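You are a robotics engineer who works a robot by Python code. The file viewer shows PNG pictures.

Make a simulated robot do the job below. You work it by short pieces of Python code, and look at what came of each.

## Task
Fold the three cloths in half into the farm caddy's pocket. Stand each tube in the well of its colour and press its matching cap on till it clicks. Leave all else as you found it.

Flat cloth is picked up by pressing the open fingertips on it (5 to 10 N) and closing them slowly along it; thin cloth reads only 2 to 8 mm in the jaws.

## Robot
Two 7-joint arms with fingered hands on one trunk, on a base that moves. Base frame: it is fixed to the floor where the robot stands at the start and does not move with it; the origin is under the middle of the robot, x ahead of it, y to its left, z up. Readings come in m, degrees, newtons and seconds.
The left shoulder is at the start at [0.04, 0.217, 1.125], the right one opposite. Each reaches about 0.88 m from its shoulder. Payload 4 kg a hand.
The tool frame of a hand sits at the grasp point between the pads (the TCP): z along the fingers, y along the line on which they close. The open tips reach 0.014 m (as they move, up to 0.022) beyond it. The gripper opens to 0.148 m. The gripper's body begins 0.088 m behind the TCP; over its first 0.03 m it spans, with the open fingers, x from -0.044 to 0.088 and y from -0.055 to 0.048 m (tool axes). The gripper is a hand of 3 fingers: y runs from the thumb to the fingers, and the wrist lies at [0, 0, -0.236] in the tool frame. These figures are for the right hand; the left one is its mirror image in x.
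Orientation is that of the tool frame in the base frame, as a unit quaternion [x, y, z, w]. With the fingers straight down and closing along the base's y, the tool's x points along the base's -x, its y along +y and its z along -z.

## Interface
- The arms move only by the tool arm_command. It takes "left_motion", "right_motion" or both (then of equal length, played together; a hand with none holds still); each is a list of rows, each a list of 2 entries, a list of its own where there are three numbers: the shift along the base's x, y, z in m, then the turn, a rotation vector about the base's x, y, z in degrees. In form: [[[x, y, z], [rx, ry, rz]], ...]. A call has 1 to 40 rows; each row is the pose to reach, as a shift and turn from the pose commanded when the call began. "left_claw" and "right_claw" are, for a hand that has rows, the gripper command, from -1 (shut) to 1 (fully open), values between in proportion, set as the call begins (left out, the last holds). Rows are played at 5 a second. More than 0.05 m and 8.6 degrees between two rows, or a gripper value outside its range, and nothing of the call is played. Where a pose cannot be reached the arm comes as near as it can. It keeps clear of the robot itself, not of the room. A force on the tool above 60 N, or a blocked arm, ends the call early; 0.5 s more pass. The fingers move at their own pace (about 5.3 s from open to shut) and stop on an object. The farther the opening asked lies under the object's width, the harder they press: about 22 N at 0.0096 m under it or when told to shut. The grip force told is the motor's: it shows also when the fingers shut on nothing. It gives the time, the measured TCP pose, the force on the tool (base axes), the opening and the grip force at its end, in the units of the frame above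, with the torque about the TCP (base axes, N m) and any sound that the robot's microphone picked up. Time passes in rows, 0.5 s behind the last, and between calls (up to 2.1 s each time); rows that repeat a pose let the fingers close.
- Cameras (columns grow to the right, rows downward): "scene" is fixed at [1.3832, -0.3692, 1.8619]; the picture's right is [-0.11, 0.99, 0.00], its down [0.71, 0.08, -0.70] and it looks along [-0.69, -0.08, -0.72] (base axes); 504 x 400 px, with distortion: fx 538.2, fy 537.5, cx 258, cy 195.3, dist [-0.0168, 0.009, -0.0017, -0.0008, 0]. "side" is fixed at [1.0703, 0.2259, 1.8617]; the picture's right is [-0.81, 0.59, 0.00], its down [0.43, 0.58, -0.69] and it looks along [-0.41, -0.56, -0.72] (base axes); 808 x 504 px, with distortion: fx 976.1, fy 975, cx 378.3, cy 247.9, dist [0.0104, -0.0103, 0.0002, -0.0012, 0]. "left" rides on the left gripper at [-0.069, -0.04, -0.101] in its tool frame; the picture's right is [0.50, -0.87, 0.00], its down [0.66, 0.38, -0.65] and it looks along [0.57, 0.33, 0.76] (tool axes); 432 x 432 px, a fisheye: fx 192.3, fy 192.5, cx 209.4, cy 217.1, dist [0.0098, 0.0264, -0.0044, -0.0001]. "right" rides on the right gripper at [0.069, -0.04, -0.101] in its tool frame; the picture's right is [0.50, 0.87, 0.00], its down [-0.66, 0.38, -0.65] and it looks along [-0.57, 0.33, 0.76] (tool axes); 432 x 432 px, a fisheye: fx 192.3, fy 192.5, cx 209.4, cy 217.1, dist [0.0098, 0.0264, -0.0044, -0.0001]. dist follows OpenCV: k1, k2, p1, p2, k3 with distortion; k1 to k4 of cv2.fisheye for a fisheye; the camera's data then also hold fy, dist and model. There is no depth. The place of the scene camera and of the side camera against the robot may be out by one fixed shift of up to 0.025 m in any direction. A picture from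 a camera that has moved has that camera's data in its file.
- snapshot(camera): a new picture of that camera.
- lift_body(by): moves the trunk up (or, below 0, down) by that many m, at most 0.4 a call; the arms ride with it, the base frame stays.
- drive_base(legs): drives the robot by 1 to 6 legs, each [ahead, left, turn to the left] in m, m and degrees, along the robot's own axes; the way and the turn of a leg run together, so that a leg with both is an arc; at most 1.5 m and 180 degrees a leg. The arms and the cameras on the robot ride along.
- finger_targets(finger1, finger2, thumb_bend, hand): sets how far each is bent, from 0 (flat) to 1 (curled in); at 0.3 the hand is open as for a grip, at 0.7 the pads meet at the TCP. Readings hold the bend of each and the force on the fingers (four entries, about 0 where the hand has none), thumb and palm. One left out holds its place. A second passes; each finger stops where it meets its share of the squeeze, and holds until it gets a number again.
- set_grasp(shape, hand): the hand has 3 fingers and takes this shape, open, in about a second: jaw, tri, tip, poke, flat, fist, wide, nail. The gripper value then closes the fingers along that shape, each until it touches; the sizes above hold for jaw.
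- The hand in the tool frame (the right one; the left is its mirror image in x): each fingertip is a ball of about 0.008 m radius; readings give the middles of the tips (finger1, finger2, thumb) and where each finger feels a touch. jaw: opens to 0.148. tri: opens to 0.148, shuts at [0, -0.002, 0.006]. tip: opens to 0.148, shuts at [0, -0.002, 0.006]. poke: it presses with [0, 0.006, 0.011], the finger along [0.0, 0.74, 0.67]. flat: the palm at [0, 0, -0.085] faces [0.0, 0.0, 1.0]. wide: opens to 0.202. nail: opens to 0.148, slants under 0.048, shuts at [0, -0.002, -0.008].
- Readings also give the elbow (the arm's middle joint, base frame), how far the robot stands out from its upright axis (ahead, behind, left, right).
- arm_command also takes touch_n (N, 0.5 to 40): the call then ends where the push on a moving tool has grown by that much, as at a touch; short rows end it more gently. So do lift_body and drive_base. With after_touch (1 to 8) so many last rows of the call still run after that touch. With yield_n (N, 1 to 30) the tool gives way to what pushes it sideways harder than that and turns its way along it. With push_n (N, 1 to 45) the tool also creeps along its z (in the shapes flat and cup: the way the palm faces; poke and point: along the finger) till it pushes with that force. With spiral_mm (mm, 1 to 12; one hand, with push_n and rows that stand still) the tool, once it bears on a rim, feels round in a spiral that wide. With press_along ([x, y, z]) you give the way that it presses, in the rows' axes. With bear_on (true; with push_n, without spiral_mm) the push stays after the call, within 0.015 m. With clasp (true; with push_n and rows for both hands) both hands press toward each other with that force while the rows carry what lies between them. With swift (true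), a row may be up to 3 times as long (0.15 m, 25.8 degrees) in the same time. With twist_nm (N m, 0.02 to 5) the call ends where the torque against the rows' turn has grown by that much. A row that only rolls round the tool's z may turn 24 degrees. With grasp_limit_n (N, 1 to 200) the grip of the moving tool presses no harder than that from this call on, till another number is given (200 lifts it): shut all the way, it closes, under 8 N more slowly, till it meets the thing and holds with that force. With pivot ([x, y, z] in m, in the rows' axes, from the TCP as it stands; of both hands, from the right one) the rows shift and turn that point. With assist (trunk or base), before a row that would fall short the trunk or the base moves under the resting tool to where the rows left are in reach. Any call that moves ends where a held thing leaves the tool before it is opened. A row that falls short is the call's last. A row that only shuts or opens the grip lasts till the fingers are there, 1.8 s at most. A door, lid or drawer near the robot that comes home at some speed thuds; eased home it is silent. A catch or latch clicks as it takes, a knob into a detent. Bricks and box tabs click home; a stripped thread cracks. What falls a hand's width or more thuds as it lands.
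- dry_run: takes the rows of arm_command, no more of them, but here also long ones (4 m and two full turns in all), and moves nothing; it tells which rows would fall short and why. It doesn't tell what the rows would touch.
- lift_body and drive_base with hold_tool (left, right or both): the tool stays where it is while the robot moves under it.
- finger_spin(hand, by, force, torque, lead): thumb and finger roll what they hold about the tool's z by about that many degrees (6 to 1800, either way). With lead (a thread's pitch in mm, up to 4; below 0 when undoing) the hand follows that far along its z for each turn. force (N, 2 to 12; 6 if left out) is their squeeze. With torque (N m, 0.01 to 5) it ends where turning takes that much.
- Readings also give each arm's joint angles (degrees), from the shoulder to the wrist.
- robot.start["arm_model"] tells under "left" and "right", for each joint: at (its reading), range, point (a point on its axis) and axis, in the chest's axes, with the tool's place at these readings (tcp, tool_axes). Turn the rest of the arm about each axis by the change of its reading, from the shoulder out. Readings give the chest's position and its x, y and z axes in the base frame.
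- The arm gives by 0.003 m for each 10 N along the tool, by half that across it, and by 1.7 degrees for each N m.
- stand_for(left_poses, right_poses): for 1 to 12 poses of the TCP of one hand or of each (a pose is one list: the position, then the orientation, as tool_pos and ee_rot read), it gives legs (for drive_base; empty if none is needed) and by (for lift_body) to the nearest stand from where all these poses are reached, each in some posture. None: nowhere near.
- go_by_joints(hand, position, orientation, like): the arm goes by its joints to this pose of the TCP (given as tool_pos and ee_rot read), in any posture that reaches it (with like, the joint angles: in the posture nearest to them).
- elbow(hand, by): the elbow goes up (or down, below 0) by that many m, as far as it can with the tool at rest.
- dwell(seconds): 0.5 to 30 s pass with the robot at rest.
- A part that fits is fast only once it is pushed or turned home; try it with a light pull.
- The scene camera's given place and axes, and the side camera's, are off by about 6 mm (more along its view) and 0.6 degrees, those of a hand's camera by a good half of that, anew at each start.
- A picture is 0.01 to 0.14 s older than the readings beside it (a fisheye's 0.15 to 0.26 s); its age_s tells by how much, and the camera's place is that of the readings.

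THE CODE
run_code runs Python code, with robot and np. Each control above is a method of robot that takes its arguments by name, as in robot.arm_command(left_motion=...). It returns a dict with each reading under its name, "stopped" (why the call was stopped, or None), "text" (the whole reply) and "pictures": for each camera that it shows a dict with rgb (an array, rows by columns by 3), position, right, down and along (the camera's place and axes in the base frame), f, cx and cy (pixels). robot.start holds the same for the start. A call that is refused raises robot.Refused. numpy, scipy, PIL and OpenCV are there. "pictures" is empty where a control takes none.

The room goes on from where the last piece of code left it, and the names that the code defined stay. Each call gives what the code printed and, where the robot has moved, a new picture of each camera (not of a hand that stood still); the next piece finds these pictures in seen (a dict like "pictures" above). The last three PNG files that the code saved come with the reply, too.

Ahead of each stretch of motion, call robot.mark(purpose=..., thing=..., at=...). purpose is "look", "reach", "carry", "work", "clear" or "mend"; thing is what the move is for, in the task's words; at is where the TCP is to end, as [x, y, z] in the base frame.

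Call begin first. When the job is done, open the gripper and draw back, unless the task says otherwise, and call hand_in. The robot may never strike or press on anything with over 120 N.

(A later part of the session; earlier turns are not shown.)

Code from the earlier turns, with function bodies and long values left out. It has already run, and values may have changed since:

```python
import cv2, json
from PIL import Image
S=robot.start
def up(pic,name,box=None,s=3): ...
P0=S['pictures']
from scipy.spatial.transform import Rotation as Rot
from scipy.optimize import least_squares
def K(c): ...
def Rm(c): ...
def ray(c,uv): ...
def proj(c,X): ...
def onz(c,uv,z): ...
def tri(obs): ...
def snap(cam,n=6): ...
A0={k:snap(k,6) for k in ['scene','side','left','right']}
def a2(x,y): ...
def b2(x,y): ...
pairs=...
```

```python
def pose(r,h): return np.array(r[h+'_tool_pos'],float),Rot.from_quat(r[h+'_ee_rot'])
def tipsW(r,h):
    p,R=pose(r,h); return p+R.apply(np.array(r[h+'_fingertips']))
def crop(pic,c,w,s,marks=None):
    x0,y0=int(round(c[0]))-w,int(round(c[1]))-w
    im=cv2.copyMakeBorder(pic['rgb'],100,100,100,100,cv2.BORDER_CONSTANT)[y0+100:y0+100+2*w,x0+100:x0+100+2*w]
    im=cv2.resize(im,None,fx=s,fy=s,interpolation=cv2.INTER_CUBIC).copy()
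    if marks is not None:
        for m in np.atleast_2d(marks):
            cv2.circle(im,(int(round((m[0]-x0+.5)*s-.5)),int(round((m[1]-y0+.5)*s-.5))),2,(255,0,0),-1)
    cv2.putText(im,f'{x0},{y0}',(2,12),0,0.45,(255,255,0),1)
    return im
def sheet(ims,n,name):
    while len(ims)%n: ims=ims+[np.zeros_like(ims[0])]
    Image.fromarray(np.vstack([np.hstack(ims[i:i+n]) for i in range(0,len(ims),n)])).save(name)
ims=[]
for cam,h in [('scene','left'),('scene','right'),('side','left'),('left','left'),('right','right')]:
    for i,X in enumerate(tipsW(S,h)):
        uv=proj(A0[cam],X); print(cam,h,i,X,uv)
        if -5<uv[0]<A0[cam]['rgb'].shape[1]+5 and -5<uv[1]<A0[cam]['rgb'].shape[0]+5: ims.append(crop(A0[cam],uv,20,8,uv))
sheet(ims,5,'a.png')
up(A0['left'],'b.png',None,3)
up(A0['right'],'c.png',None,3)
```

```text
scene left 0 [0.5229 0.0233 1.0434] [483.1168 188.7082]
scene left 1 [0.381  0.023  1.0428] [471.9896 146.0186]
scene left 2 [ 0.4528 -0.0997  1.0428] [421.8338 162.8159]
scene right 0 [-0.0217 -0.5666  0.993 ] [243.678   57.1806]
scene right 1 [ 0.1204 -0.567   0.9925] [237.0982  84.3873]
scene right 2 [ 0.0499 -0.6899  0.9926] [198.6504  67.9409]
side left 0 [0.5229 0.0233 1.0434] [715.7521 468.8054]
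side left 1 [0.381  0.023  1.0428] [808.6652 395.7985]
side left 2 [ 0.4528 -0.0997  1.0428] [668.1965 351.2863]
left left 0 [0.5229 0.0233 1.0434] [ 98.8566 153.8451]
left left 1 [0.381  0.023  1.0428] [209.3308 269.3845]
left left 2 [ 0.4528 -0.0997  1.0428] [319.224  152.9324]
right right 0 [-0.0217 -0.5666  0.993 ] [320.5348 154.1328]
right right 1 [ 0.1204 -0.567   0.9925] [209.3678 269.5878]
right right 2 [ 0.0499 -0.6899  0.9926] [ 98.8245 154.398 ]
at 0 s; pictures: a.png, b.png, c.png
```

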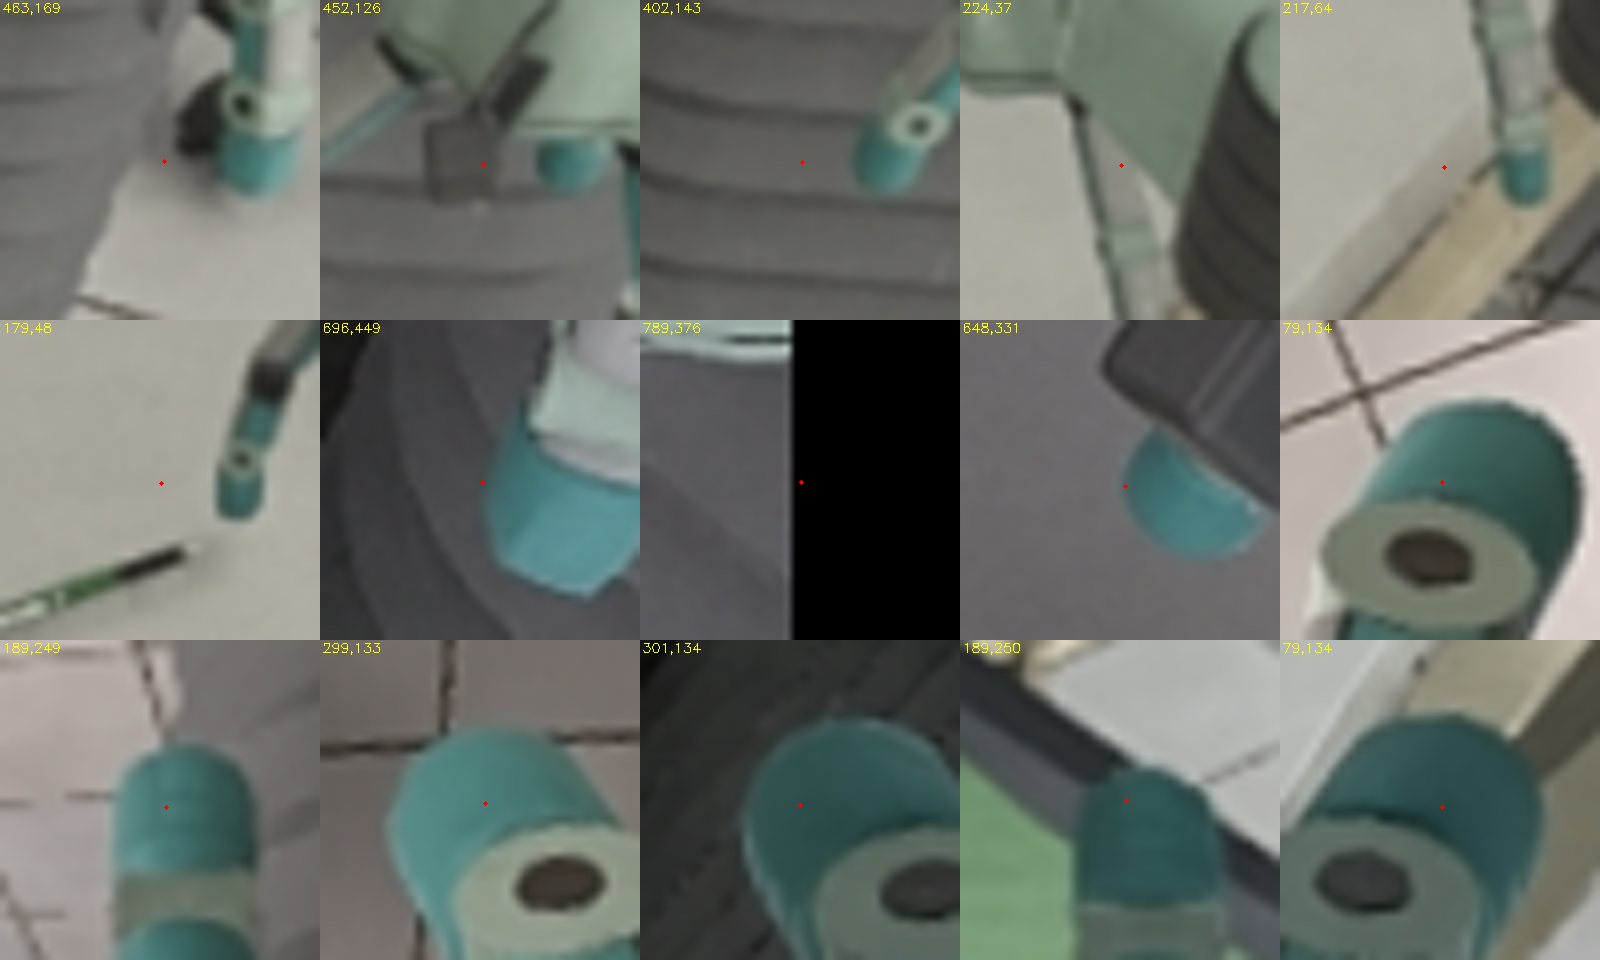

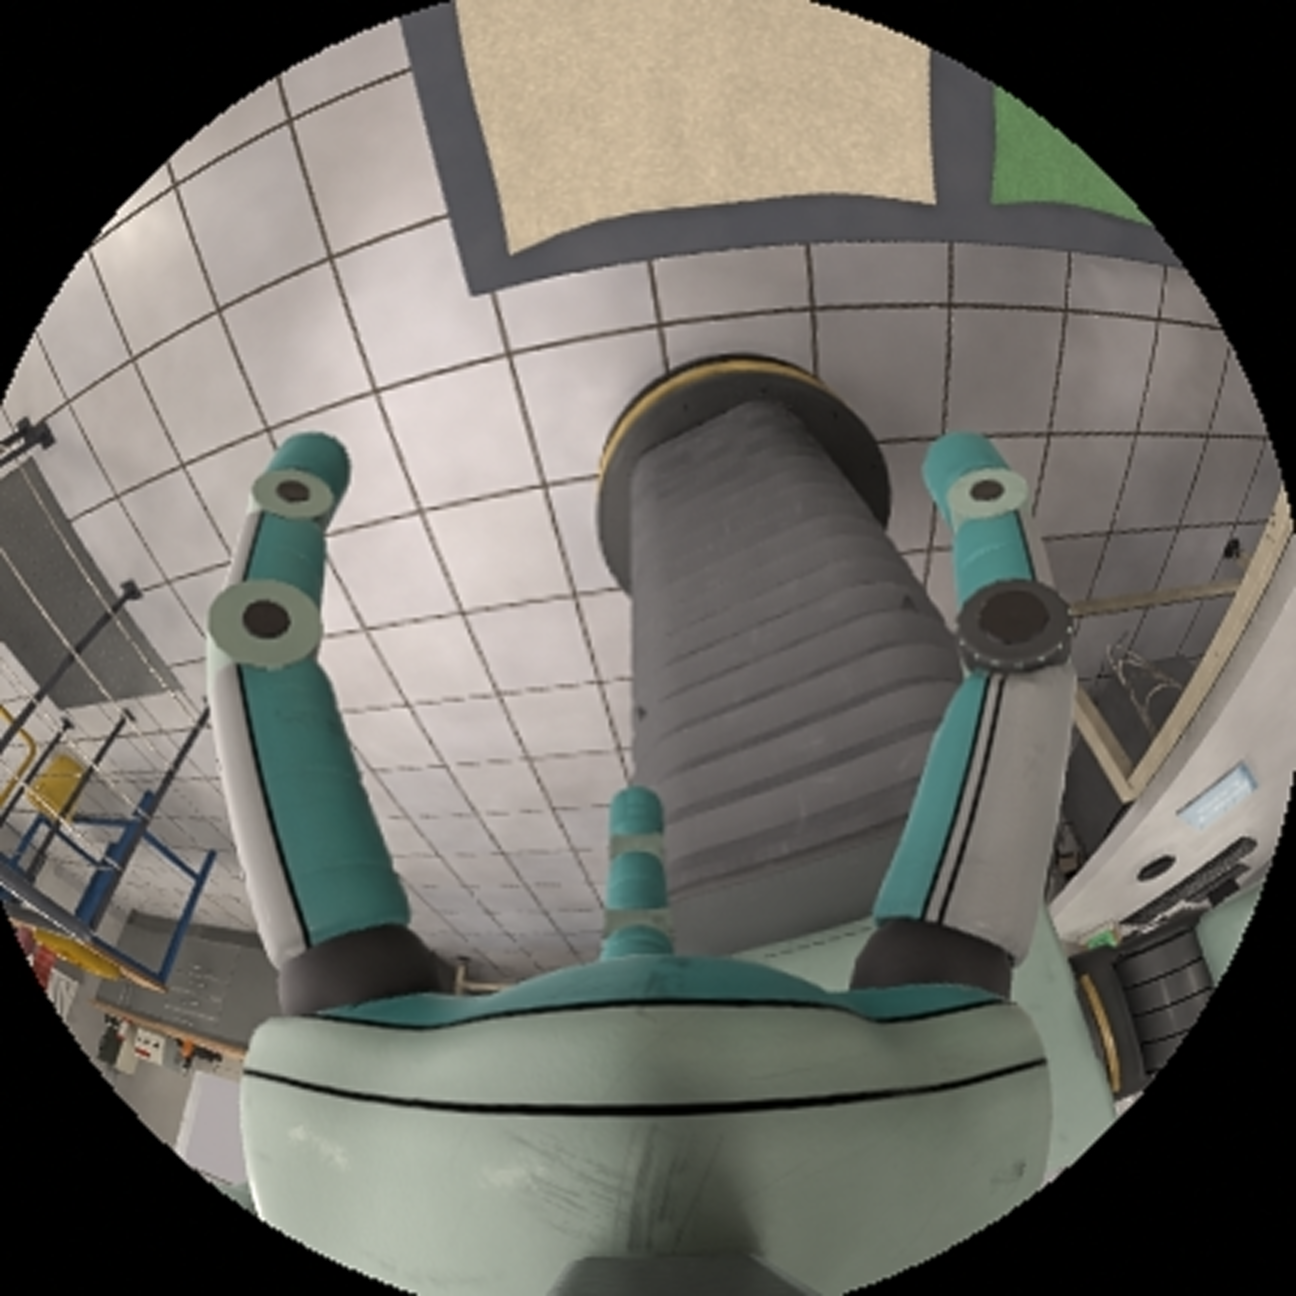

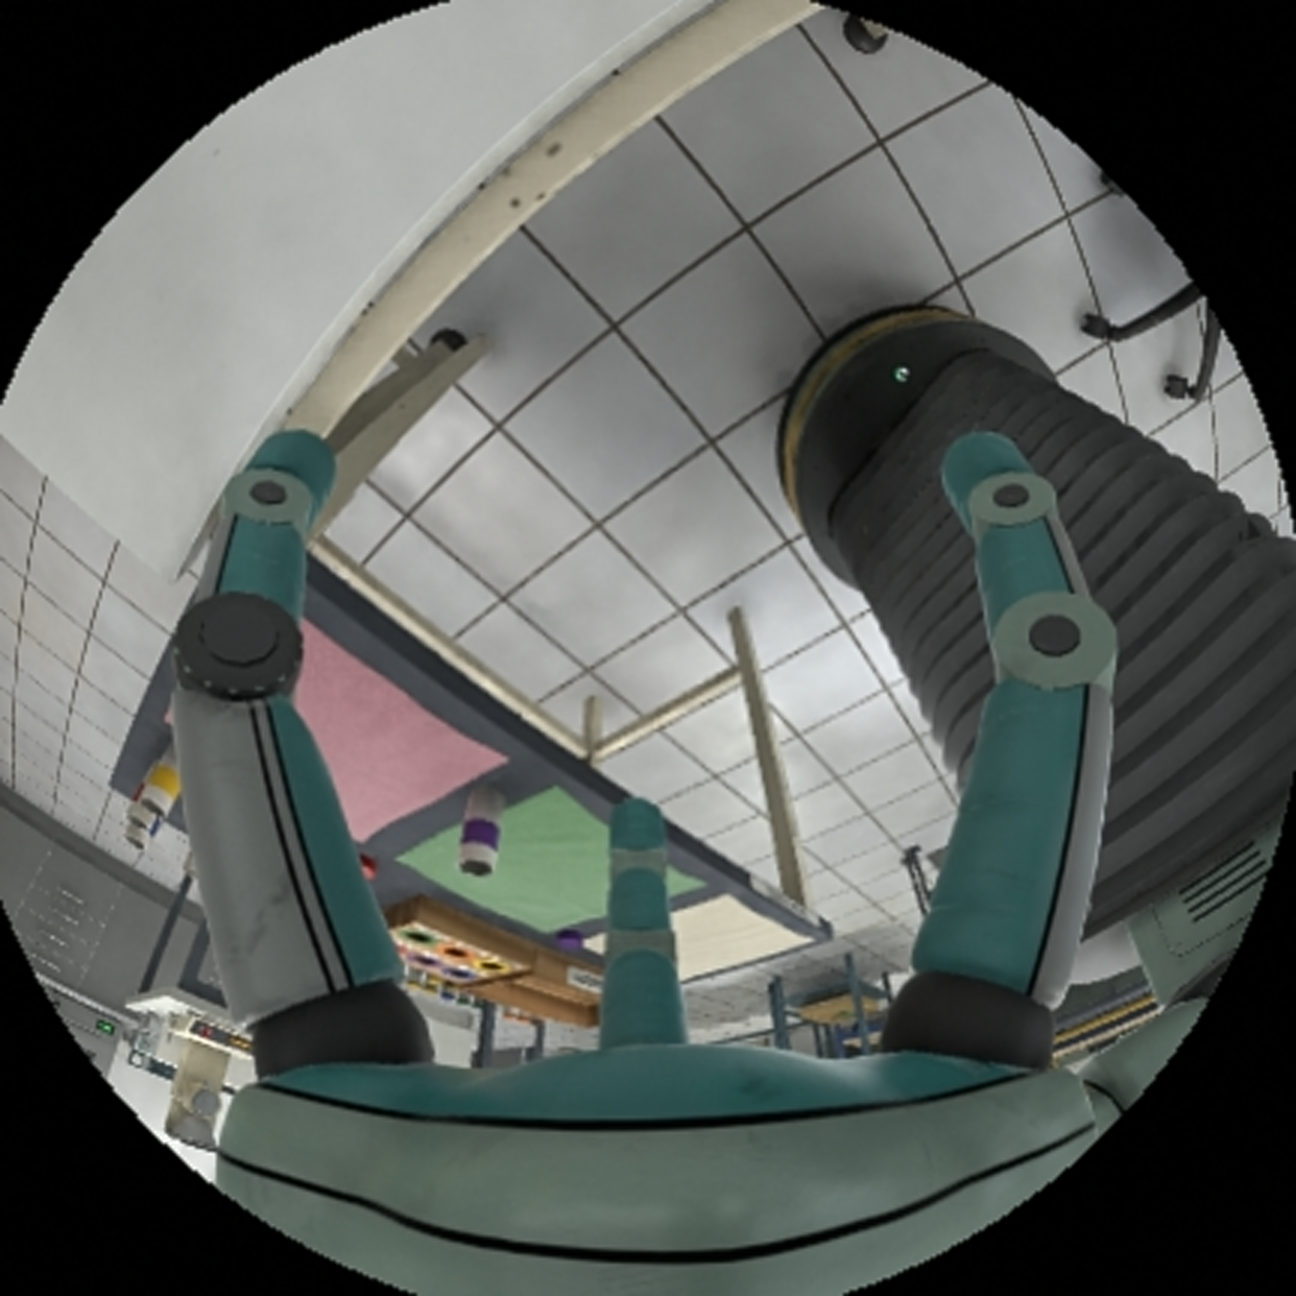

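```python
OBS=[]   # (cam, pic, name or xyz, uv, sigma)
def add(cam,pic,n,uv,s=0.5): OBS.append((cam,{k:v for k,v in pic.items() if k!='rgb'},n,np.array(uv,float),s))
for k,(p,q) in pairs.items():
    s=1.0 if k.startswith('tab') else 0.4
    add('scene',A0['scene'],k,a2(*p),s); add('side',A0['side'],k,b2(*q),s*1.2)
for k,p in {'begNL':(1286,381),'begFL':(1213,633),'tabNL':(1324,380)}.items(): add('scene',A0['scene'],k,a2(*p))
for k,p in {'pinkFR':(537,161),'pinkNL':(1124,387)}.items(): add('side',A0['side'],k,b2(*p))
f4=lambda x,y,x0,y0,s=4:((x+.5)/s-.5+x0,(y+.5)/s-.5+y0)
for k,p in {'begNL':(281,341),'begNR':(848,272),'greenNL':(922,272),'tabNL':(229,394)}.items(): add('left',A0['left'],k,f4(*p,100,0))
for k,p in {'pinkNL':(600,331),'greenNR':(663,368),'greenFR':(447,465),'greenNL':(862,497),'begNR':(890,512),'pinkFL':(404,443),'begNL':(1012,571),'tP':(555,476)}.items(): add('right',A0['right'],k,f4(*p,20,170),0.7)
TL,TR=tipsW(S,'left'),tipsW(S,'right')
for cam,X,uv,s in [('scene',TL[0],(494.4,188.9),.8),('scene',TL[1],(482.8,145.8),.8),('scene',TL[2],(432.1,162.9),.8),('scene',TR[1],(247.2,86.4),.8),('scene',TR[2],(208.3,69.7),.8),('side',TL[0],(727.4,472.9),2),('side',TL[2],(677.2,351.4),1.5),
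 ('left',TL[0],(104.4,155.1),1.5),('left',TL[1],(211.7,270.2),1.2),('left',TL[2],(318.8,155.1),1.5),('right',TR[0],(325.3,155.1),1.5),('right',TR[1],(212.1,274.3),1.2),('right',TR[2],(99.8,154.6),1.5)]:
    add(cam,A0[cam],X,uv,s)
CAMS=['scene','side','left','right']
CAL={c:np.zeros(6) for c in CAMS}
def cal(cam,pic,x=None):
    x=CAL[cam] if x is None else x
    c=dict(pic); M=Rm(pic)
    c['position']=pic['position']+(x[:3] if cam in('scene','side') else M@x[:3])
    M=M@Rot.from_rotvec(x[3:]).as_matrix(); c['right'],c['down'],c['along']=M.T
    return c
def grp(n):
    if n[:3] in('pin','gre','beg'): return 'cloth'
    if n[:3]=='tab': return 'table'
    if n[0]=='w' or n[:3]=='cad': return 'caddy'
    if n[0]=='c' and len(n)==2: return 'cap'
    if n[0]=='t' and len(n)==2: return 'tube'
    if n[:2]=='fl': return 'floor'
    return None
ZG={'cloth':.828,'table':.826,'caddy':.866,'cap':.84,'tube':.9,'floor':0.}
ZP={'floor':(0,.001)}
PT={}
def BA(verbose=True):
    names=sorted({o[2] for o in OBS if isinstance(o[2],str)}); G=list(ZG)
    for n in names:
        if n not in PT:
            oo=[o for o in OBS if isinstance(o[2],str) and o[2]==n]
            PT[n]=onz(cal(oo[0][0],oo[0][1]),oo[0][3],ZG[grp(n)]) if grp(n) else tri([(cal(o[0],o[1]),o[3]) for o in oo])[0]
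    x0=np.r_[np.concatenate([CAL[c] for c in CAMS]),[ZG[g] for g in G],np.concatenate([PT[n] for n in names])]
    ix={n:i for i,n in enumerate(names)}
    bypic={}
    for o in OBS: bypic.setdefault((o[0],tuple(o[1]['position']),tuple(o[1]['along'])),[]).append(o)
    def f(x,rep=False):
        cs=dict(zip(CAMS,x[:24].reshape(4,6))); z=dict(zip(G,x[24:24+len(G)])); P=x[24+len(G):].reshape(-1,3); r=[]
        for key,oo in bypic.items():
            c=cal(key[0],oo[0][1],cs[key[0]])
            X=np.array([P[ix[o[2]]] if isinstance(o[2],str) else o[2] for o in oo])
            e=np.atleast_2d(proj(c,X))-np.array([o[3] for o in oo])
            if rep: print(key[0],np.round(key[1],3),'rms',np.sqrt((e**2).mean()).round(2),[(o[2] if isinstance(o[2],str) else 'tip',ee.round(1).tolist()) for o,ee in zip(oo,e) if np.abs(ee).max()>2*o[4]])
            r+=list((e/np.array([o[4] for o in oo])[:,None]).ravel())
        for c in CAMS:
            r+=list(cs[c][:3]/(0.015 if c in('scene','side') else 0.003))+list(cs[c][3:]/np.radians(.6 if c in('scene','side') else .35))
        for n in names:
            if grp(n): r.append((P[ix[n],2]-z[grp(n)])/(0.001 if grp(n)=='cloth' else 0.0003))
        for g in G: r.append((z[g]-ZP[g][0])/ZP[g][1] if g in ZP else (z[g]-ZG[g])/1)
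        r.append((z['cloth']-z['table']-.002)/.001)
        return np.array(r)
    s=least_squares(f,x0,loss='soft_l1',f_scale=2,x_scale=0.01); x=s.x
    for i,c in enumerate(CAMS): CAL[c]=x[6*i:6*i+6]
    for i,g in enumerate(G): ZG[g]=x[24+i]
    for n in names: PT[n]=x[24+len(G):].reshape(-1,3)[ix[n]]
    if verbose:
        f(x,True)
        for c in CAMS: print(c,CAL[c][:3],np.degrees(CAL[c][3:]))
        print({g:round(v,4) for g,v in ZG.items()})
BA()
d=PT['tabNL']-PT['tabNR']; TH=np.degrees(np.arctan2(d[1],d[0]))-90; print('heading',TH,np.linalg.norm(d))
O=PT['tabNR'].copy();O[2]=0
RT=Rot.from_euler('z',TH,degrees=True)
def toT(X): return RT.inv().apply(np.array(X)-O)
def toW(X): return RT.apply(np.array(X,float))+O
for n in PT: print(n,PT[n],toT(PT[n]))
print('robot',toT([0,0,0]))
def ortho(cam,pic,z,u=(-.05,.56),v=(-.05,.95),res=.001):
    us=np.arange(u[1],u[0],-res);vs=np.arange(v[1],v[0],-res);U,V=np.meshgrid(us,vs,indexing='ij')
    X=toW(np.c_[U.ravel(),V.ravel(),np.full(U.size,z)]);p=proj(cal(cam,pic),X).astype(np.float32).reshape(*U.shape,2)
    return cv2.remap(pic['rgb'],p[...,0],p[...,1],cv2.INTER_CUBIC)
Image.fromarray(np.vstack([ortho('scene',A0['scene'],ZG['cloth']),ortho('side',A0['side'],ZG['cloth'])])).save('a.png')
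```

```text
scene [ 1.383 -0.369  1.862] rms 0.26 []
side [1.07  0.226 1.862] rms 0.37 []
left [ 0.521 -0.058  1.15 ] rms 0.42 []
right [-0.02  -0.648  1.1  ] rms 0.61 []
scene [ 0.0105 -0.0182  0.0023] [ 0.2488 -0.3515  0.0501]
side [ 0.0009 -0.0073 -0.0058] [-0.0188 -0.1474 -0.072 ]
left [-0.0018 -0.0002 -0.0028] [ 0.1959 -0.1041  0.0188]
right [-0.0028 -0.0014  0.0028] [0.1116 0.285  0.0987]
{'cloth': np.float64(0.8002), 'table': np.float64(0.7981), 'caddy': np.float64(0.8384), 'cap': np.float64(0.8122), 'tube': np.float64(0.8746), 'floor': np.float64(0.0)}
heading -20.142297490096325 0.8941224402103698
begFL [ 0.7869 -0.0792  0.8002] [0.2677 0.8676 0.8002]
begFR [ 0.707  -0.3154  0.8003] [0.274  0.6183 0.8003]
begNL [0.5509 0.0055 0.7999] [0.0169 0.8659 0.7999]
begNR [ 0.4702 -0.2301  0.8004] [0.0223 0.6169 0.8004]
cB [ 0.7203 -0.6739  0.8122] [0.41   0.2863 0.8122]
cG [ 0.7937 -0.6973  0.8122] [0.487  0.2897 0.8122]
cO [ 0.7046 -0.7483  0.8121] [0.4209 0.2111 0.8121]
cP [ 0.681  -0.3351  0.8122] [0.2564 0.5909 0.8122]
cR [ 0.6353 -0.6292  0.8121] [0.3148 0.299  0.8121]
cY [ 0.6029 -0.7841  0.8122] [0.3377 0.1425 0.8122]
cadFR [ 0.8347 -0.6037  0.8385] [0.4932 0.3916 0.8385]
cadNR [ 0.6743 -0.5439  0.8385] [0.322  0.3925 0.8385]
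greenFL [ 0.6905 -0.3652  0.8002] [0.2757 0.5658 0.8002]
greenFR [ 0.5963 -0.5945  0.8008] [0.2662 0.3182 0.8008]
greenNL [ 0.4592 -0.2683  0.8   ] [0.0252 0.5772 0.8   ]
greenNR [ 0.3658 -0.4971  0.8   ] [0.0163 0.3302 0.8   ]
pinkFL [ 0.5864 -0.6364  0.8   ] [0.2714 0.2755 0.8   ]
pinkFR [ 0.4992 -0.8709  0.8002] [0.2703 0.0252 0.8002]
pinkNL [ 0.3512 -0.547   0.8001] [0.0197 0.2784 0.8001]
pinkNR [ 0.2658 -0.7801  0.8001] [0.0199 0.0302 0.8001]
tB [ 0.6627 -0.8907  0.8746] [0.4306 0.063  0.8746]
tG [ 0.6044 -0.7079  0.8746] [0.3129 0.2144 0.8746]
tO [ 0.6783 -0.8141  0.8746] [0.4188 0.1402 0.8746]
tP [ 0.4144 -0.5448  0.8746] [0.0783 0.3022 0.8746]
tR [ 0.597  -0.875   0.8746] [0.3635 0.055  0.8746]
tY [ 0.5398 -0.8473  0.8746] [0.3002 0.0614 0.8746]
tabFR [ 0.7306 -0.9821  0.7981] [0.5258 0.0005 0.7981]
tabNL [0.5447 0.0379 0.798 ] [0.     0.8941 0.798 ]
tabNR [ 0.2368 -0.8015  0.7981] [0.     0.     0.7981]
wB [ 0.8462 -0.4408  0.8384] [0.4479 0.5485 0.8384]
wG [ 0.7284 -0.5294  0.8385] [0.3678 0.4247 0.8385]
wO [ 0.7498 -0.4714  0.8384] [0.3679 0.4866 0.8384]
wP [ 0.8248 -0.4988  0.8384] [0.4477 0.4867 0.8384]
wR [ 0.8034 -0.5572  0.8385] [0.4478 0.4245 0.8385]
wY [ 0.7712 -0.4134  0.8384] [0.368  0.5484 0.8384]
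robot [-0.4983  0.671   0.    ]
at 0 s; pictures: a.png
```

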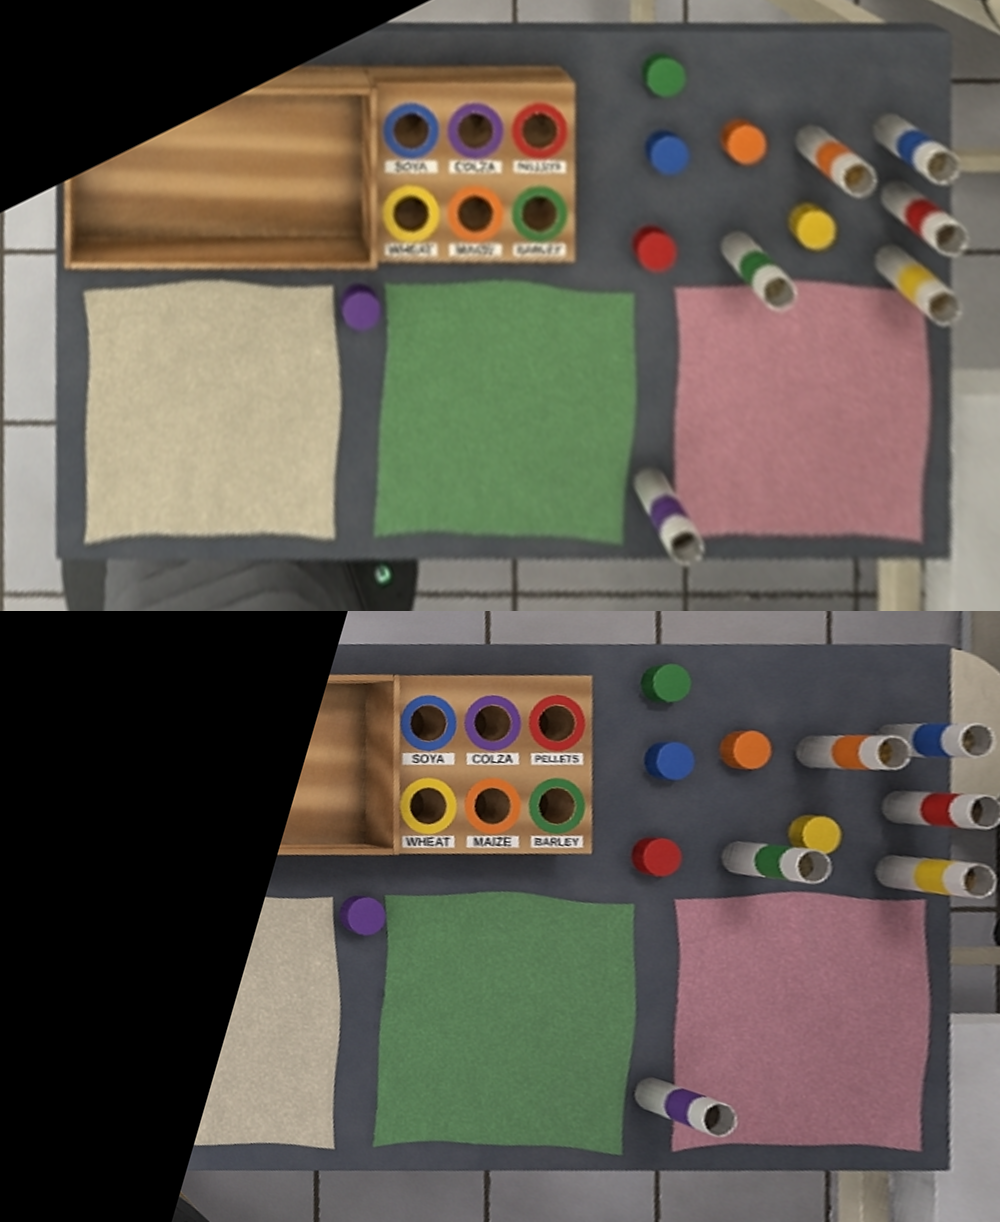

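```python
def grid(im,u,v,res,step=.05):
    im=im.copy()
    for uu in np.arange(np.ceil(u[0]/step)*step,u[1],step):
        y=int(round((u[1]-uu)/res)); cv2.line(im,(0,y),(12,y),(255,255,0),1); cv2.putText(im,f'{uu:.2f}',(14,y+4),0,.4,(255,255,0),1)
        for vv in np.arange(np.ceil(v[0]/step)*step,v[1],step):
            x=int(round((v[1]-vv)/res)); cv2.drawMarker(im,(x,y),(255,255,0),cv2.MARKER_CROSS,5,1)
    for vv in np.arange(np.ceil(v[0]/step)*step,v[1],step):
        x=int(round((v[1]-vv)/res)); cv2.putText(im,f'{vv:.2f}',(x-14,12),0,.4,(255,255,0),1)
    return im
def og(cam,pic,z,u,v,res,step=.05): return grid(ortho(cam,pic,z,u,v,res),u,v,res,step)
u,v=(.28,.53),(.36,.92)
Image.fromarray(np.vstack([og(c,A0[c],ZG['caddy'],u,v,.0004) for c in('scene','side')])).save('a.png')
u,v=(-1.0,.7),(-.3,1.3)
Image.fromarray(np.hstack([og(c,A0[c],0,u,v,.002,.2) for c in('right','left')])).save('b.png')
C={k:cal(k,A0[k]) for k in CAMS}
c3=lambda x,y:((x+.5)/3-.5,(y+.5)/3-.5)
print('leg feet',toT(onz(C['right'],c3(735,608),0)),toT(onz(C['right'],c3(592,698),0)),toT(onz(C['right'],c3(482,338),0)))
print('side table foot',toT(tri([(C['scene'],c3(838,522)),(C['right'],c3(866,35))])[0]))
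X,e=tri([(C['right'],c3(174,582)),(C['side'],(337,125))]);print('side table corner?',toT(X),e)
for z in (.72,.76,.8):
    print(z,'side edge',[toT(onz(C['scene'],c3(*p),z)).round(3) for p in [(520,445),(720,230),(950,10)]],[toT(onz(C['right'],c3(*p),z)).round(3) for p in [(174,582),(370,290),(680,5)]])
# trunk outline: draw candidate squares
im=cv2.resize(A0['scene']['rgb'],None,fx=3,fy=3,interpolation=cv2.INTER_CUBIC)
for hx,col in [(.12,(255,0,0)),(.15,(0,255,0)),(.18,(0,0,255))]:
    for z in (.8,):
        p=proj(C['scene'],[[hx,-.15,z],[hx,.15,z],[-hx,.15,z],[-hx,-.15,z]]); cv2.polylines(im,[((p+.5)*3).astype(np.int32)],True,col,1)
iml=cv2.resize(A0['right']['rgb'],None,fx=3,fy=3,interpolation=cv2.INTER_CUBIC)
for hx,col in [(.12,(255,0,0)),(.15,(0,255,0)),(.18,(0,0,255))]:
    for hy in (-.12,-.15):
        p=proj(C['right'],[[hx,hy,z] for z in np.linspace(.3,1,15)]); cv2.polylines(iml,[((p+.5)*3).astype(np.int32)],False,col,1)
Image.fromarray(np.hstack([im[:900,900:],iml[250:1150,600:]])).save('c.png')
```

```text
leg feet [0.0259 0.8416 0.    ] [0.4894 0.8471 0.    ] [0.0263 0.0206 0.    ]
side table foot [-0.8567 -0.0058  0.01  ]
side table corner? [ 0.1347 -0.0343  0.7721] [3.61, 5.54]
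0.72 side edge [array([-0.124, -0.064,  0.72 ]), array([-0.588, -0.064,  0.72 ]), array([-1.272, -0.031,  0.72 ])] [array([ 0.189, -0.04 ,  0.72 ]), array([-0.153, -0.034,  0.72 ]), array([-0.407, -0.038,  0.72 ])]
0.76 side edge [array([-0.086, -0.034,  0.76 ]), array([-0.534, -0.035,  0.76 ]), array([-1.195, -0.003,  0.76 ])] [array([ 0.138, -0.03 ,  0.76 ]), array([-0.168, -0.025,  0.76 ]), array([-0.395, -0.028,  0.76 ])]
0.8 side edge [array([-0.049, -0.004,  0.8  ]), array([-0.481, -0.005,  0.8  ]), array([-1.117,  0.026,  0.8  ])] [array([ 0.087, -0.02 ,  0.8  ]), array([-0.182, -0.015,  0.8  ]), array([-0.382, -0.018,  0.8  ])]
at 0 s; pictures: a.png, b.png, c.png
```

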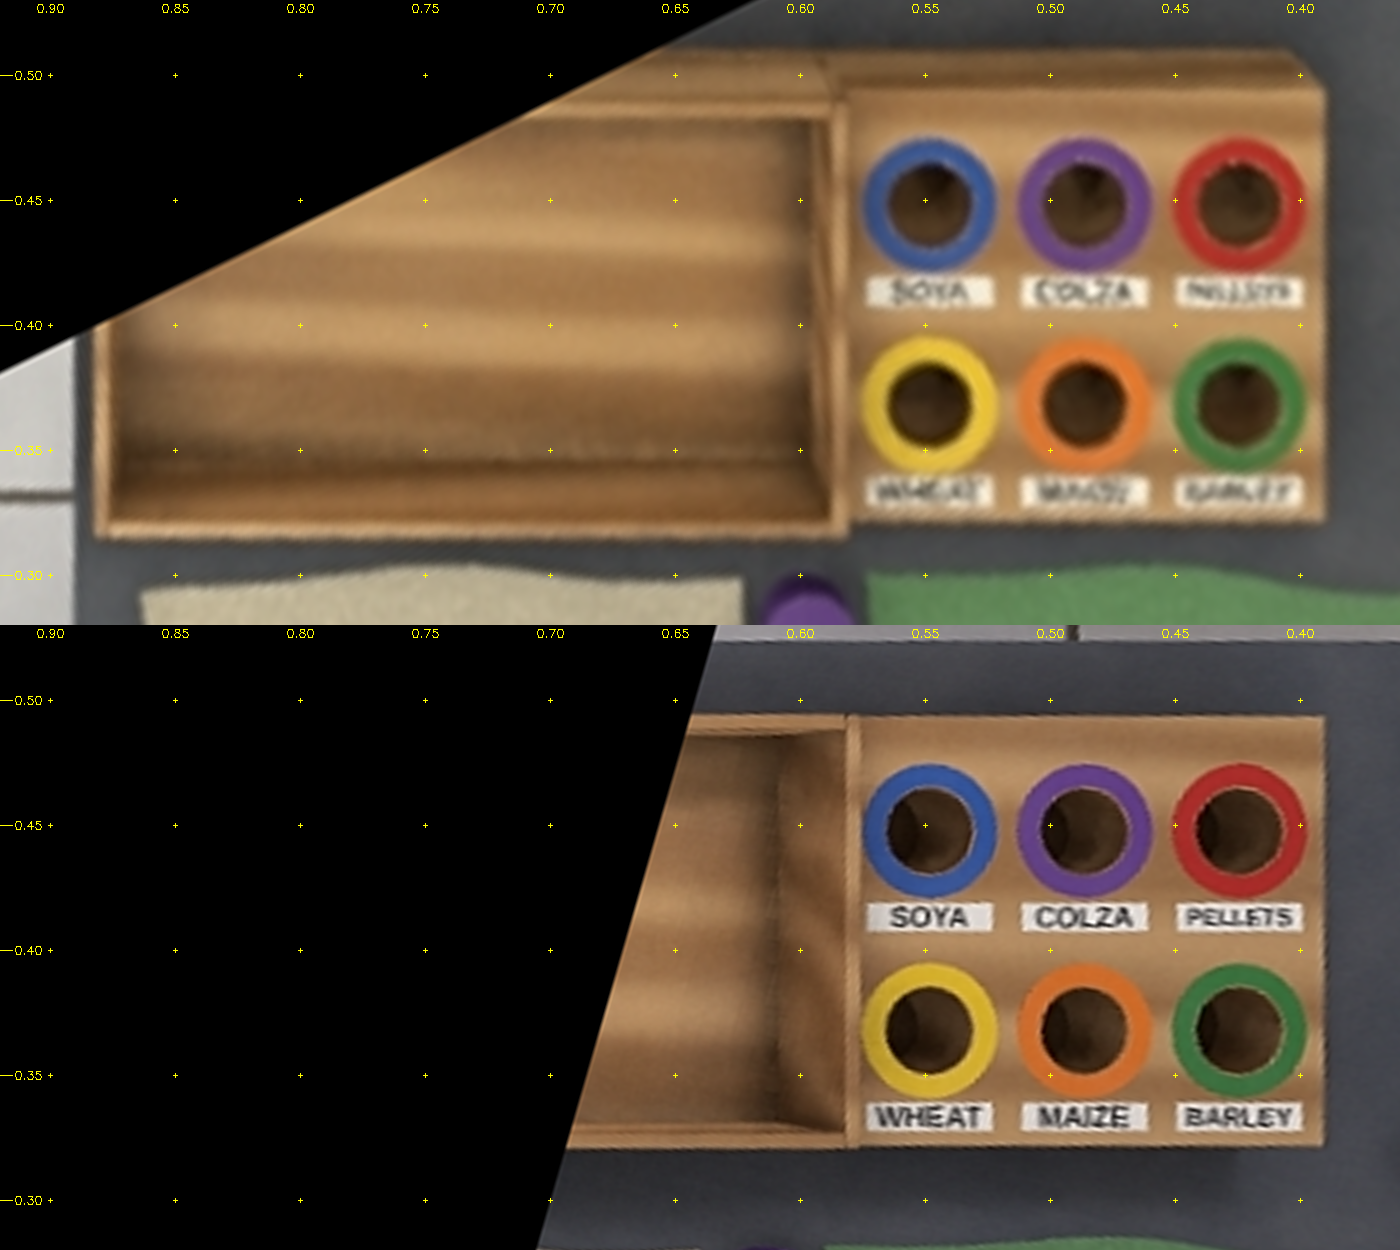

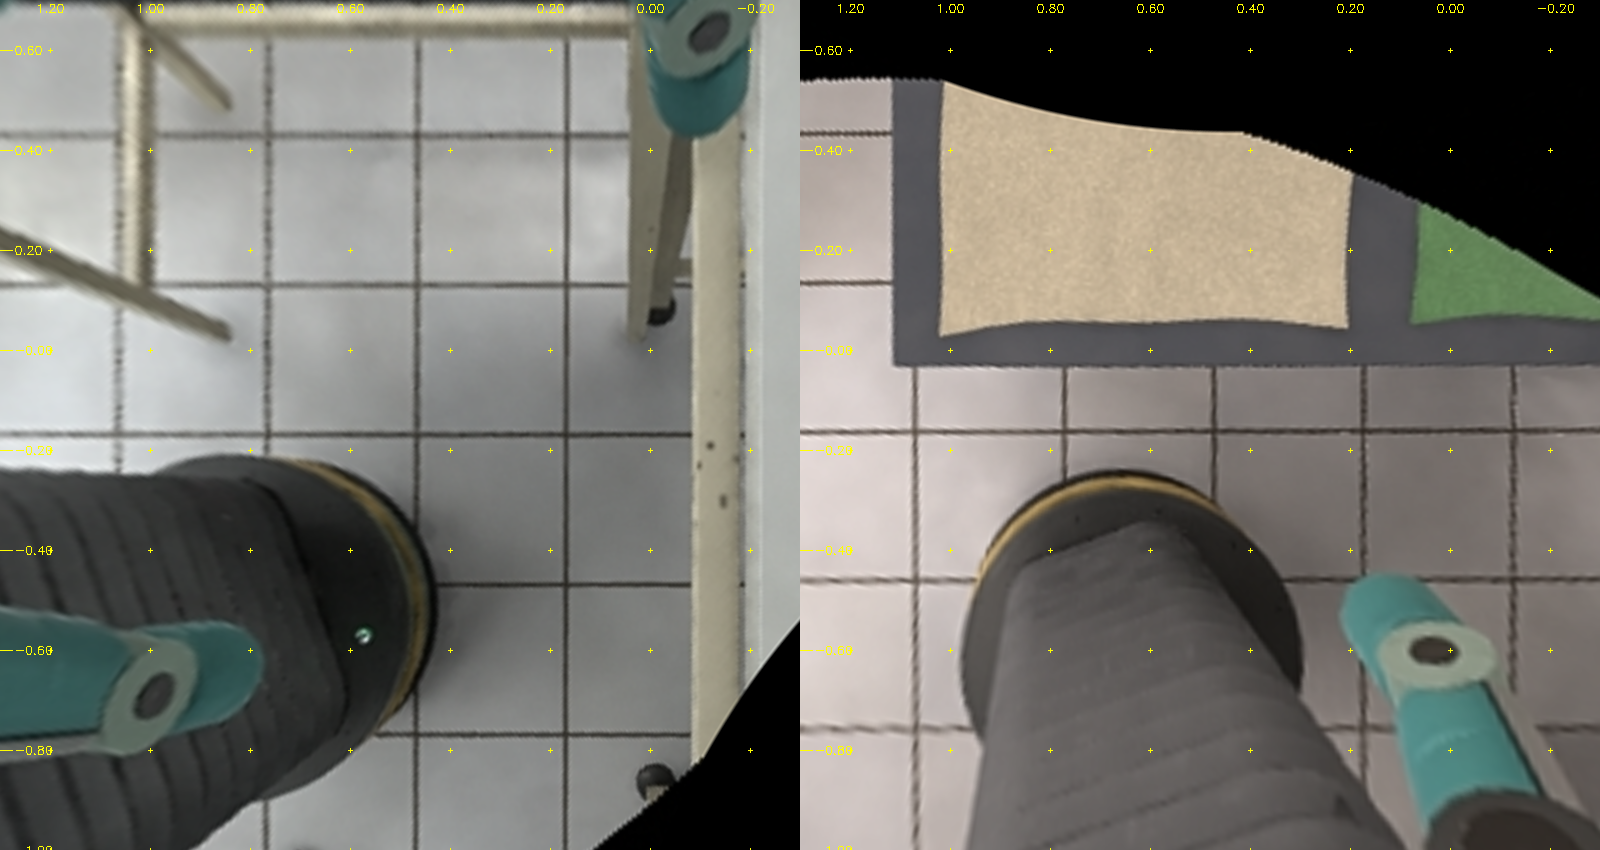

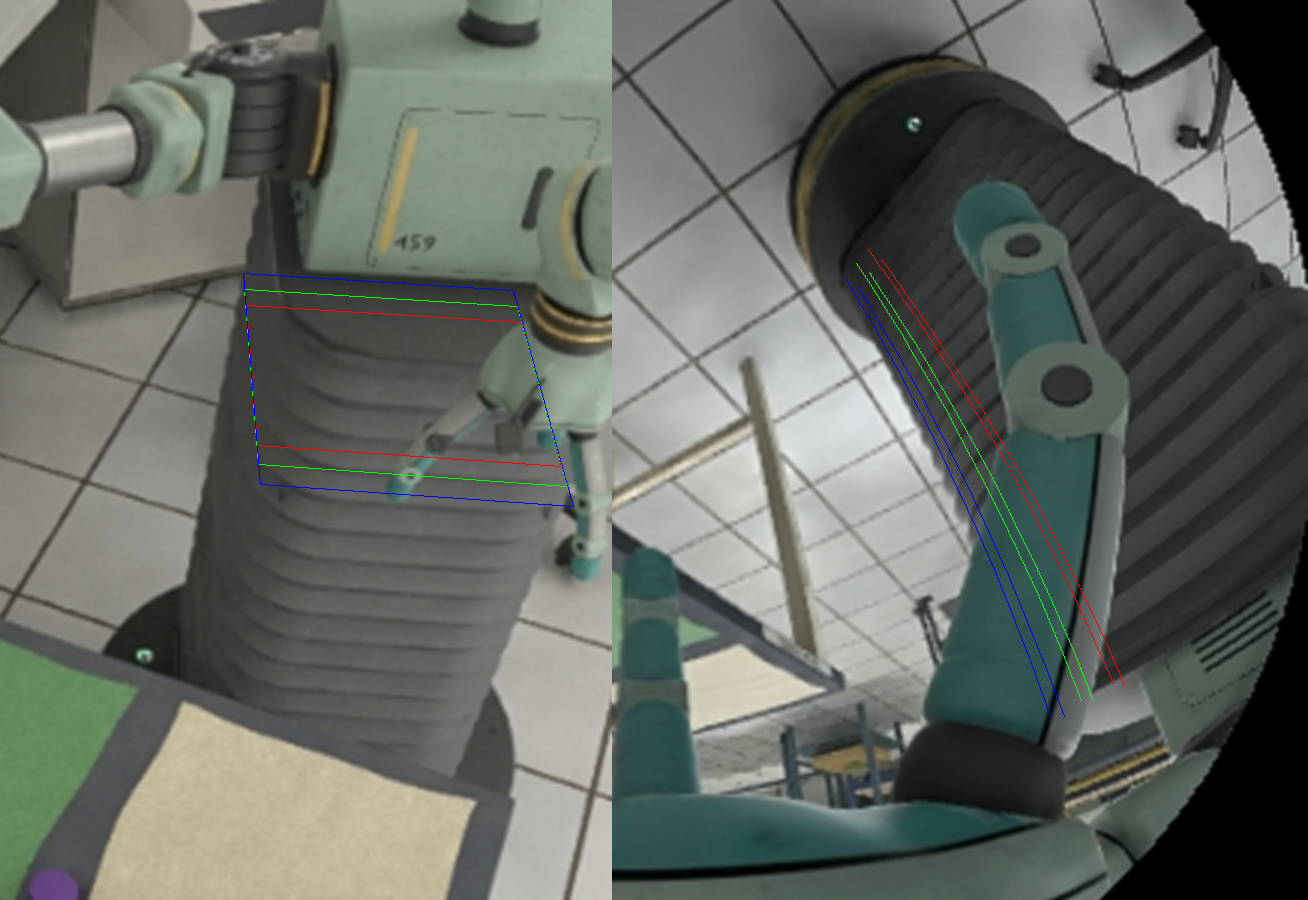

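```python
def sil(cam,pts):
    c=C[cam]
    for p in pts:
        d=ray(c,c3(*p)); h=d[:2]/np.linalg.norm(d[:2]); n=np.array([h[1],-h[0]]); off=n@c['position'][:2]
        if off<0:n,off=-n,-off
        t=(-c['position'][:2]@h)/np.linalg.norm(d[:2])
        print(cam,p,'normal deg',np.degrees(np.arctan2(n[1],n[0])).round(1),'support',off.round(3),'z~',(c['position'][2]+t*d[2]).round(2))
sil('right',[(860,587),(897,680),(930,730),(955,780),(1100,405),(1200,472),(1250,515)])
sil('left',[(632,500),(632,600),(633,700),(635,780),(830,460),(900,555),(950,630)])
sil('scene',[(1082,620),(1100,490),(1120,370),(1145,260),(1375,740),(1410,650),(1450,540)])
print('scuff',tri([(C['scene'],c3(1183,493)),(C['left'],c3(908,603))]))
AM=S['arm_model']
def fk(h,q,full=False):
    m=AM[h];R=np.eye(3);t=np.zeros(3);pts=[];axs=[]
    for i in range(7):
        a=np.array(m['axis'][i]);a/=np.linalg.norm(a);p=np.array(m['point'][i])
        pts.append(R@p+t);axs.append(R@a)
        Ri=cv2.Rodrigues(a*np.radians(q[i]-m['at'][i]))[0]
        t=t+R@(p-Ri@p);R=R@Ri
    P=R@np.array(m['tcp'])+t;Ro=R@np.array(m['tool_axes']).T
    return (P,Ro,np.array(pts),np.array(axs)) if full else (P,Ro)
def ik(h,P,Ro,q0,it=150):
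    q=np.array(q0,float);rg=np.array(AM[h]['range']);lo,hi=rg[:,0]+3,rg[:,1]-3
    for i in range(it):
        p,R,pts,axs=fk(h,q,True)
        e=np.r_[P-p,.25*Rot.from_matrix(Ro@R.T).as_rotvec()]
        if np.linalg.norm(e)<3e-4:break
        J=np.vstack([np.cross(axs,p-pts).T,.25*axs.T])
        dq=J.T@np.linalg.solve(J@J.T+1e-3*np.eye(6),e); dq*=min(1,.15/np.abs(dq).max())
        q=np.clip(q+np.degrees(dq),lo,hi)
    return q,np.linalg.norm(e)
def down(yaw,tilt=0,roll=0):
    # fingers down; yaw about z from the start attitude [0,1,0,0]; tilt: tips forward(+u); roll: tips to the left(+v)
    return Rot.from_euler('x',roll,degrees=True)*Rot.from_euler('y',-tilt,degrees=True)*Rot.from_euler('z',yaw,degrees=True)*Rot.from_quat([0,1,0,0])
def test(h,stand,X,R,q0,zc=1.124):
    Rs=Rot.from_euler('z',stand[2],degrees=True)
    P=Rs.inv().apply(np.array(X)-[stand[0],stand[1],zc])-[.005,0,0]
    q,e=ik(h,P,(Rs.inv()*R).as_matrix(),q0);return q,e
qL,qR=S['left_joint angles'],S['right_joint angles']
st=(-.25,.64,0)
for nm,u,v,z,t in [('beige',.145,.742,.82,0),('pocket',.46,.728,.83,15),('pocketN',.36,.728,.83,10),('green',.145,.448,.82,0)]:
    for h,q0,s,yaws in [('right',[60,40,60,90,0,90,0],-1,[0]),('left',qL,1,[180,0])]:
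        for yaw in yaws:
            q,e=test(h,st,[u,v+s*.1,z],down(yaw,t),q0); print(nm,h,yaw,q.round(0),round(e,4))
def PW(X,R): return list(toW(X))+list((RT*R).as_quat())
r=robot.stand_for(left_poses=[PW([.145,.84,.82],down(180)),PW([.46,.83,.83],down(180,10))],right_poses=[PW([.145,.64,.82],down(0)),PW([.46,.63,.83],down(0,10))]);print(r)
```

```text
right (860, 587) normal deg -22.5 support 0.233 z~ 0.38
right (897, 680) normal deg -23.8 support 0.247 z~ 0.59
right (930, 730) normal deg -22.8 support 0.235 z~ 0.68
right (955, 780) normal deg -22.5 support 0.232 z~ 0.76
right (1100, 405) normal deg -160.4 support 0.235 z~ 0.5
right (1200, 472) normal deg -160.9 support 0.229 z~ 0.68
right (1250, 515) normal deg -161.5 support 0.223 z~ 0.76
left (632, 500) normal deg 60.4 support 0.209 z~ 0.14
left (632, 600) normal deg 60.4 support 0.209 z~ 0.47
left (633, 700) normal deg 60.5 support 0.209 z~ 0.68
left (635, 780) normal deg 60.7 support 0.207 z~ 0.79
left (830, 460) normal deg -75.3 support 0.188 z~ 0.23
left (900, 555) normal deg -75.2 support 0.189 z~ 0.55
left (950, 630) normal deg -75.1 support 0.19 z~ 0.71
scene (1082, 620) normal deg -98.8 support 0.17 z~ 0.38
scene (1100, 490) normal deg -98.5 support 0.178 z~ 0.6
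scene (1120, 370) normal deg -98.4 support 0.18 z~ 0.78
scene (1145, 260) normal deg -98.6 support 0.176 z~ 0.92
scene (1375, 740) normal deg 66.1 support 0.209 z~ 0.33
scene (1410, 650) normal deg 66.2 support 0.207 z~ 0.49
scene (1450, 540) normal deg 66.4 support 0.202 z~ 0.66
scuff (array([ 0.1918, -0.1278,  0.7988]), [0.65, 0.78])
beige right 0 [ 37. -20.  11. 121. -23. 161. -26.] 0.5388
beige left 180 [  65.   46.  -72.  124. -147.  123.  122.] 0.0
beige left 0 [  88.   47. -102.  125. -128.   96.  -40.] 0.0003
pocket right 0 [ 75. -20.  12.  18. 131.  95.  77.] 0.0018
pocket left 180 [  77.   17.  -71.   48. -145.   95.   91.] 0.0001
pocket left 0 [  86.   18.  -97.   48. -119.   81.  -81.] 0.0002
pocketN right 0 [ 52. -20.  -7.  68. 110. 148.  45.] 0.0003
pocketN left 180 [  74.   30.  -73.   80. -148.  109.  103.] 0.0
pocketN left 0 [  88.   30. -100.   81. -123.   87.  -64.] 0.0003
green right 0 [ 53. -20.  55. 124.  38. 161. -61.] 0.1008
green left 180 [  69.   -1.  -79.   97. -157.  130.  137.] 0.0
green left 0 [  86.   -1.  -98.   97. -125.   99.  -22.] 0.0001
{'stopped': None, 'text': 'legs: [[0.3, -0.225, 0.0], [0.0, 0.0, -15.0]]\nby: -0.2', 'legs': [[0.3, -0.225, 0.0], [0.0, 0.0, -15.0]], 'by': -0.2, 'pictures': {}}
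at 0 s; pictures: scene, side
```

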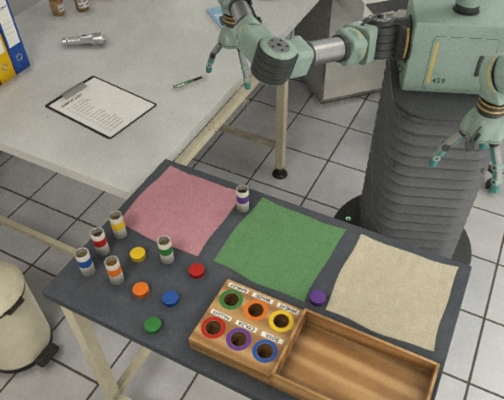

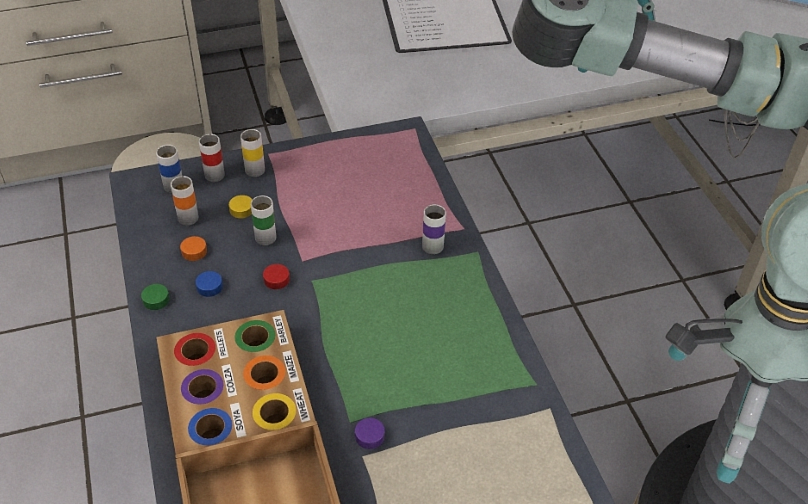

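```python
LAST=S
def standT(r=None):
    x,y,h=(r or LAST)['robot x, y, heading']; p=toT([x,y,0]); return np.array([p[0],p[1],h-TH])
def leg_to(u,v,hd):
    s=standT(); d=Rot.from_euler('z',-s[2],degrees=True).apply([u-s[0],v-s[1],0])[:2]; th=np.radians(hd-s[2])
    if abs(th)>1e-4:
        V=np.array([[np.sin(th),-(1-np.cos(th))],[1-np.cos(th),np.sin(th)]])/th; d=np.linalg.solve(V,d)
    return [float(d[0]),float(d[1]),float(np.degrees(th))]
def poseT(h,r=None):
    p,R=pose(r or LAST,h); return toT(p),RT.inv()*R
def ang(R):
    z=R.apply([0,0,1]);y=R.apply([0,1,0])
    return np.round([np.degrees(np.arctan2(-y[0],y[1])),np.degrees(np.arcsin(z[0])),np.degrees(np.arcsin(z[1]))],1)
def rep(r,hs=('left','right')):
    global LAST
    LAST=r
    print('t',r['time_s'],'stopped',r['stopped'],'stand',standT().round(3),'chest z',r['chest position'][2], [l for l in r['text'].split('\n') if ':' not in l or 'sound' in l.lower() or 'heard' in l.lower()])
    for h in hs:
        p,R=poseT(h); print(' ',h,p,ang(R),'F',RT.inv().apply(r[h+'_ft_force']).round(1),'w',r[h+'_width'],'g',r[h+'_gripper_force'],'ff',r[h+'_finger forces'],'q',np.round(r[h+'_joint angles']).astype(int).tolist(),'el',toT(r[h+'_elbow']).round(2))
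    return r
lg=leg_to(-.258,.655,2); print(lg)
robot.mark(purpose='reach',thing='beige cloth',at=list(toW([.145,.657,.81])))
r=rep(robot.drive_base(legs=[lg])); print(r['text'])
```

```text
[0.23475601358797946, -0.06314984088561654, -18.142297490096325]
t 2.8 stopped None stand [-0.261  0.661  2.242] chest z 1.1239 []
  left [0.1946 0.6566 1.049 ] [ 2.2 -0.1  0.1] F [ 0.1 -0.5 -0.4] w 0.1478 g 0.0 ff [0.0, 0.0, 0.0, 0.1, 0.1, 0.0] q [111, 10, -89, 91, -108, 116, -47] el [0.11 0.92 1.26]
  right [-0.1865  0.0522  0.9993] [ 2.2 -0.1  0.1] F [ 0.2  1.4 -0.3] w 0.1478 g 0.0 ff [0.0, 0.0, 0.1, 0.1, 0.0, 0.0] q [102, 41, 68, 115, 34, 122, -110] el [0.05 0.19 1.19]
time_s: 2.8
left_tool_pos: [0.6456, -0.2521, 1.049]
left_ee_rot: [0.156, 0.988, 0.001, -0.001]
left_ft_force: [-0.1, -0.5, -0.4]
left_moment: [0.09, -0.02, 0.0]
left_width: 0.1478
left_gripper_force: 0.0
left_shape: jaw
left_bend: [0.3, 0.3, 0.3]
left_finger forces: [0.0, 0.0, 0.0, 0.1, 0.1, 0.0]
left_fingertips: [[-0.0703, 0.0408, 0.0055], [0.0716, 0.0408, 0.0064], [0.0001, -0.082, 0.006]]
left_joint angles: [111.0, 10.5, -89.0, 91.1, -107.8, 115.6, -46.8]
left_elbow: [0.661, 0.028, 1.256]
right_tool_pos: [0.0797, -0.6883, 0.9993]
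right_ee_rot: [0.156, 0.988, 0.001, -0.001]
right_ft_force: [0.7, 1.2, -0.3]
right_moment: [-0.21, 0.11, 0.01]
right_width: 0.1478
right_gripper_force: 0.0
right_shape: jaw
right_bend: [0.3, 0.3, 0.3]
right_finger forces: [0.0, 0.0, 0.1, 0.1, 0.0, 0.0]
right_fingertips: [[0.0709, 0.0413, 0.0062], [-0.0712, 0.0409, 0.0064], [-0.0007, -0.082, 0.0062]]
right_joint angles: [102.2, 41.1, 68.4, 114.6, 33.9, 121.8, -110.3]
right_elbow: [0.348, -0.639, 1.19]
trunk travel left (down, up): [-0.295, 0.211]
robot x, y, heading: [0.2191, -0.0913, -17.9]
stands out: [0.55, 0.28, 0.31, 0.7]
chest position: [0.2238, -0.0989, 1.1239]
chest axes: [[0.9512, -0.3087, -0.0033], [0.3087, 0.9512, 0.0019], [0.0026, -0.0028, 1.0]]
at 3 s; pictures: scene, right, left, side
```

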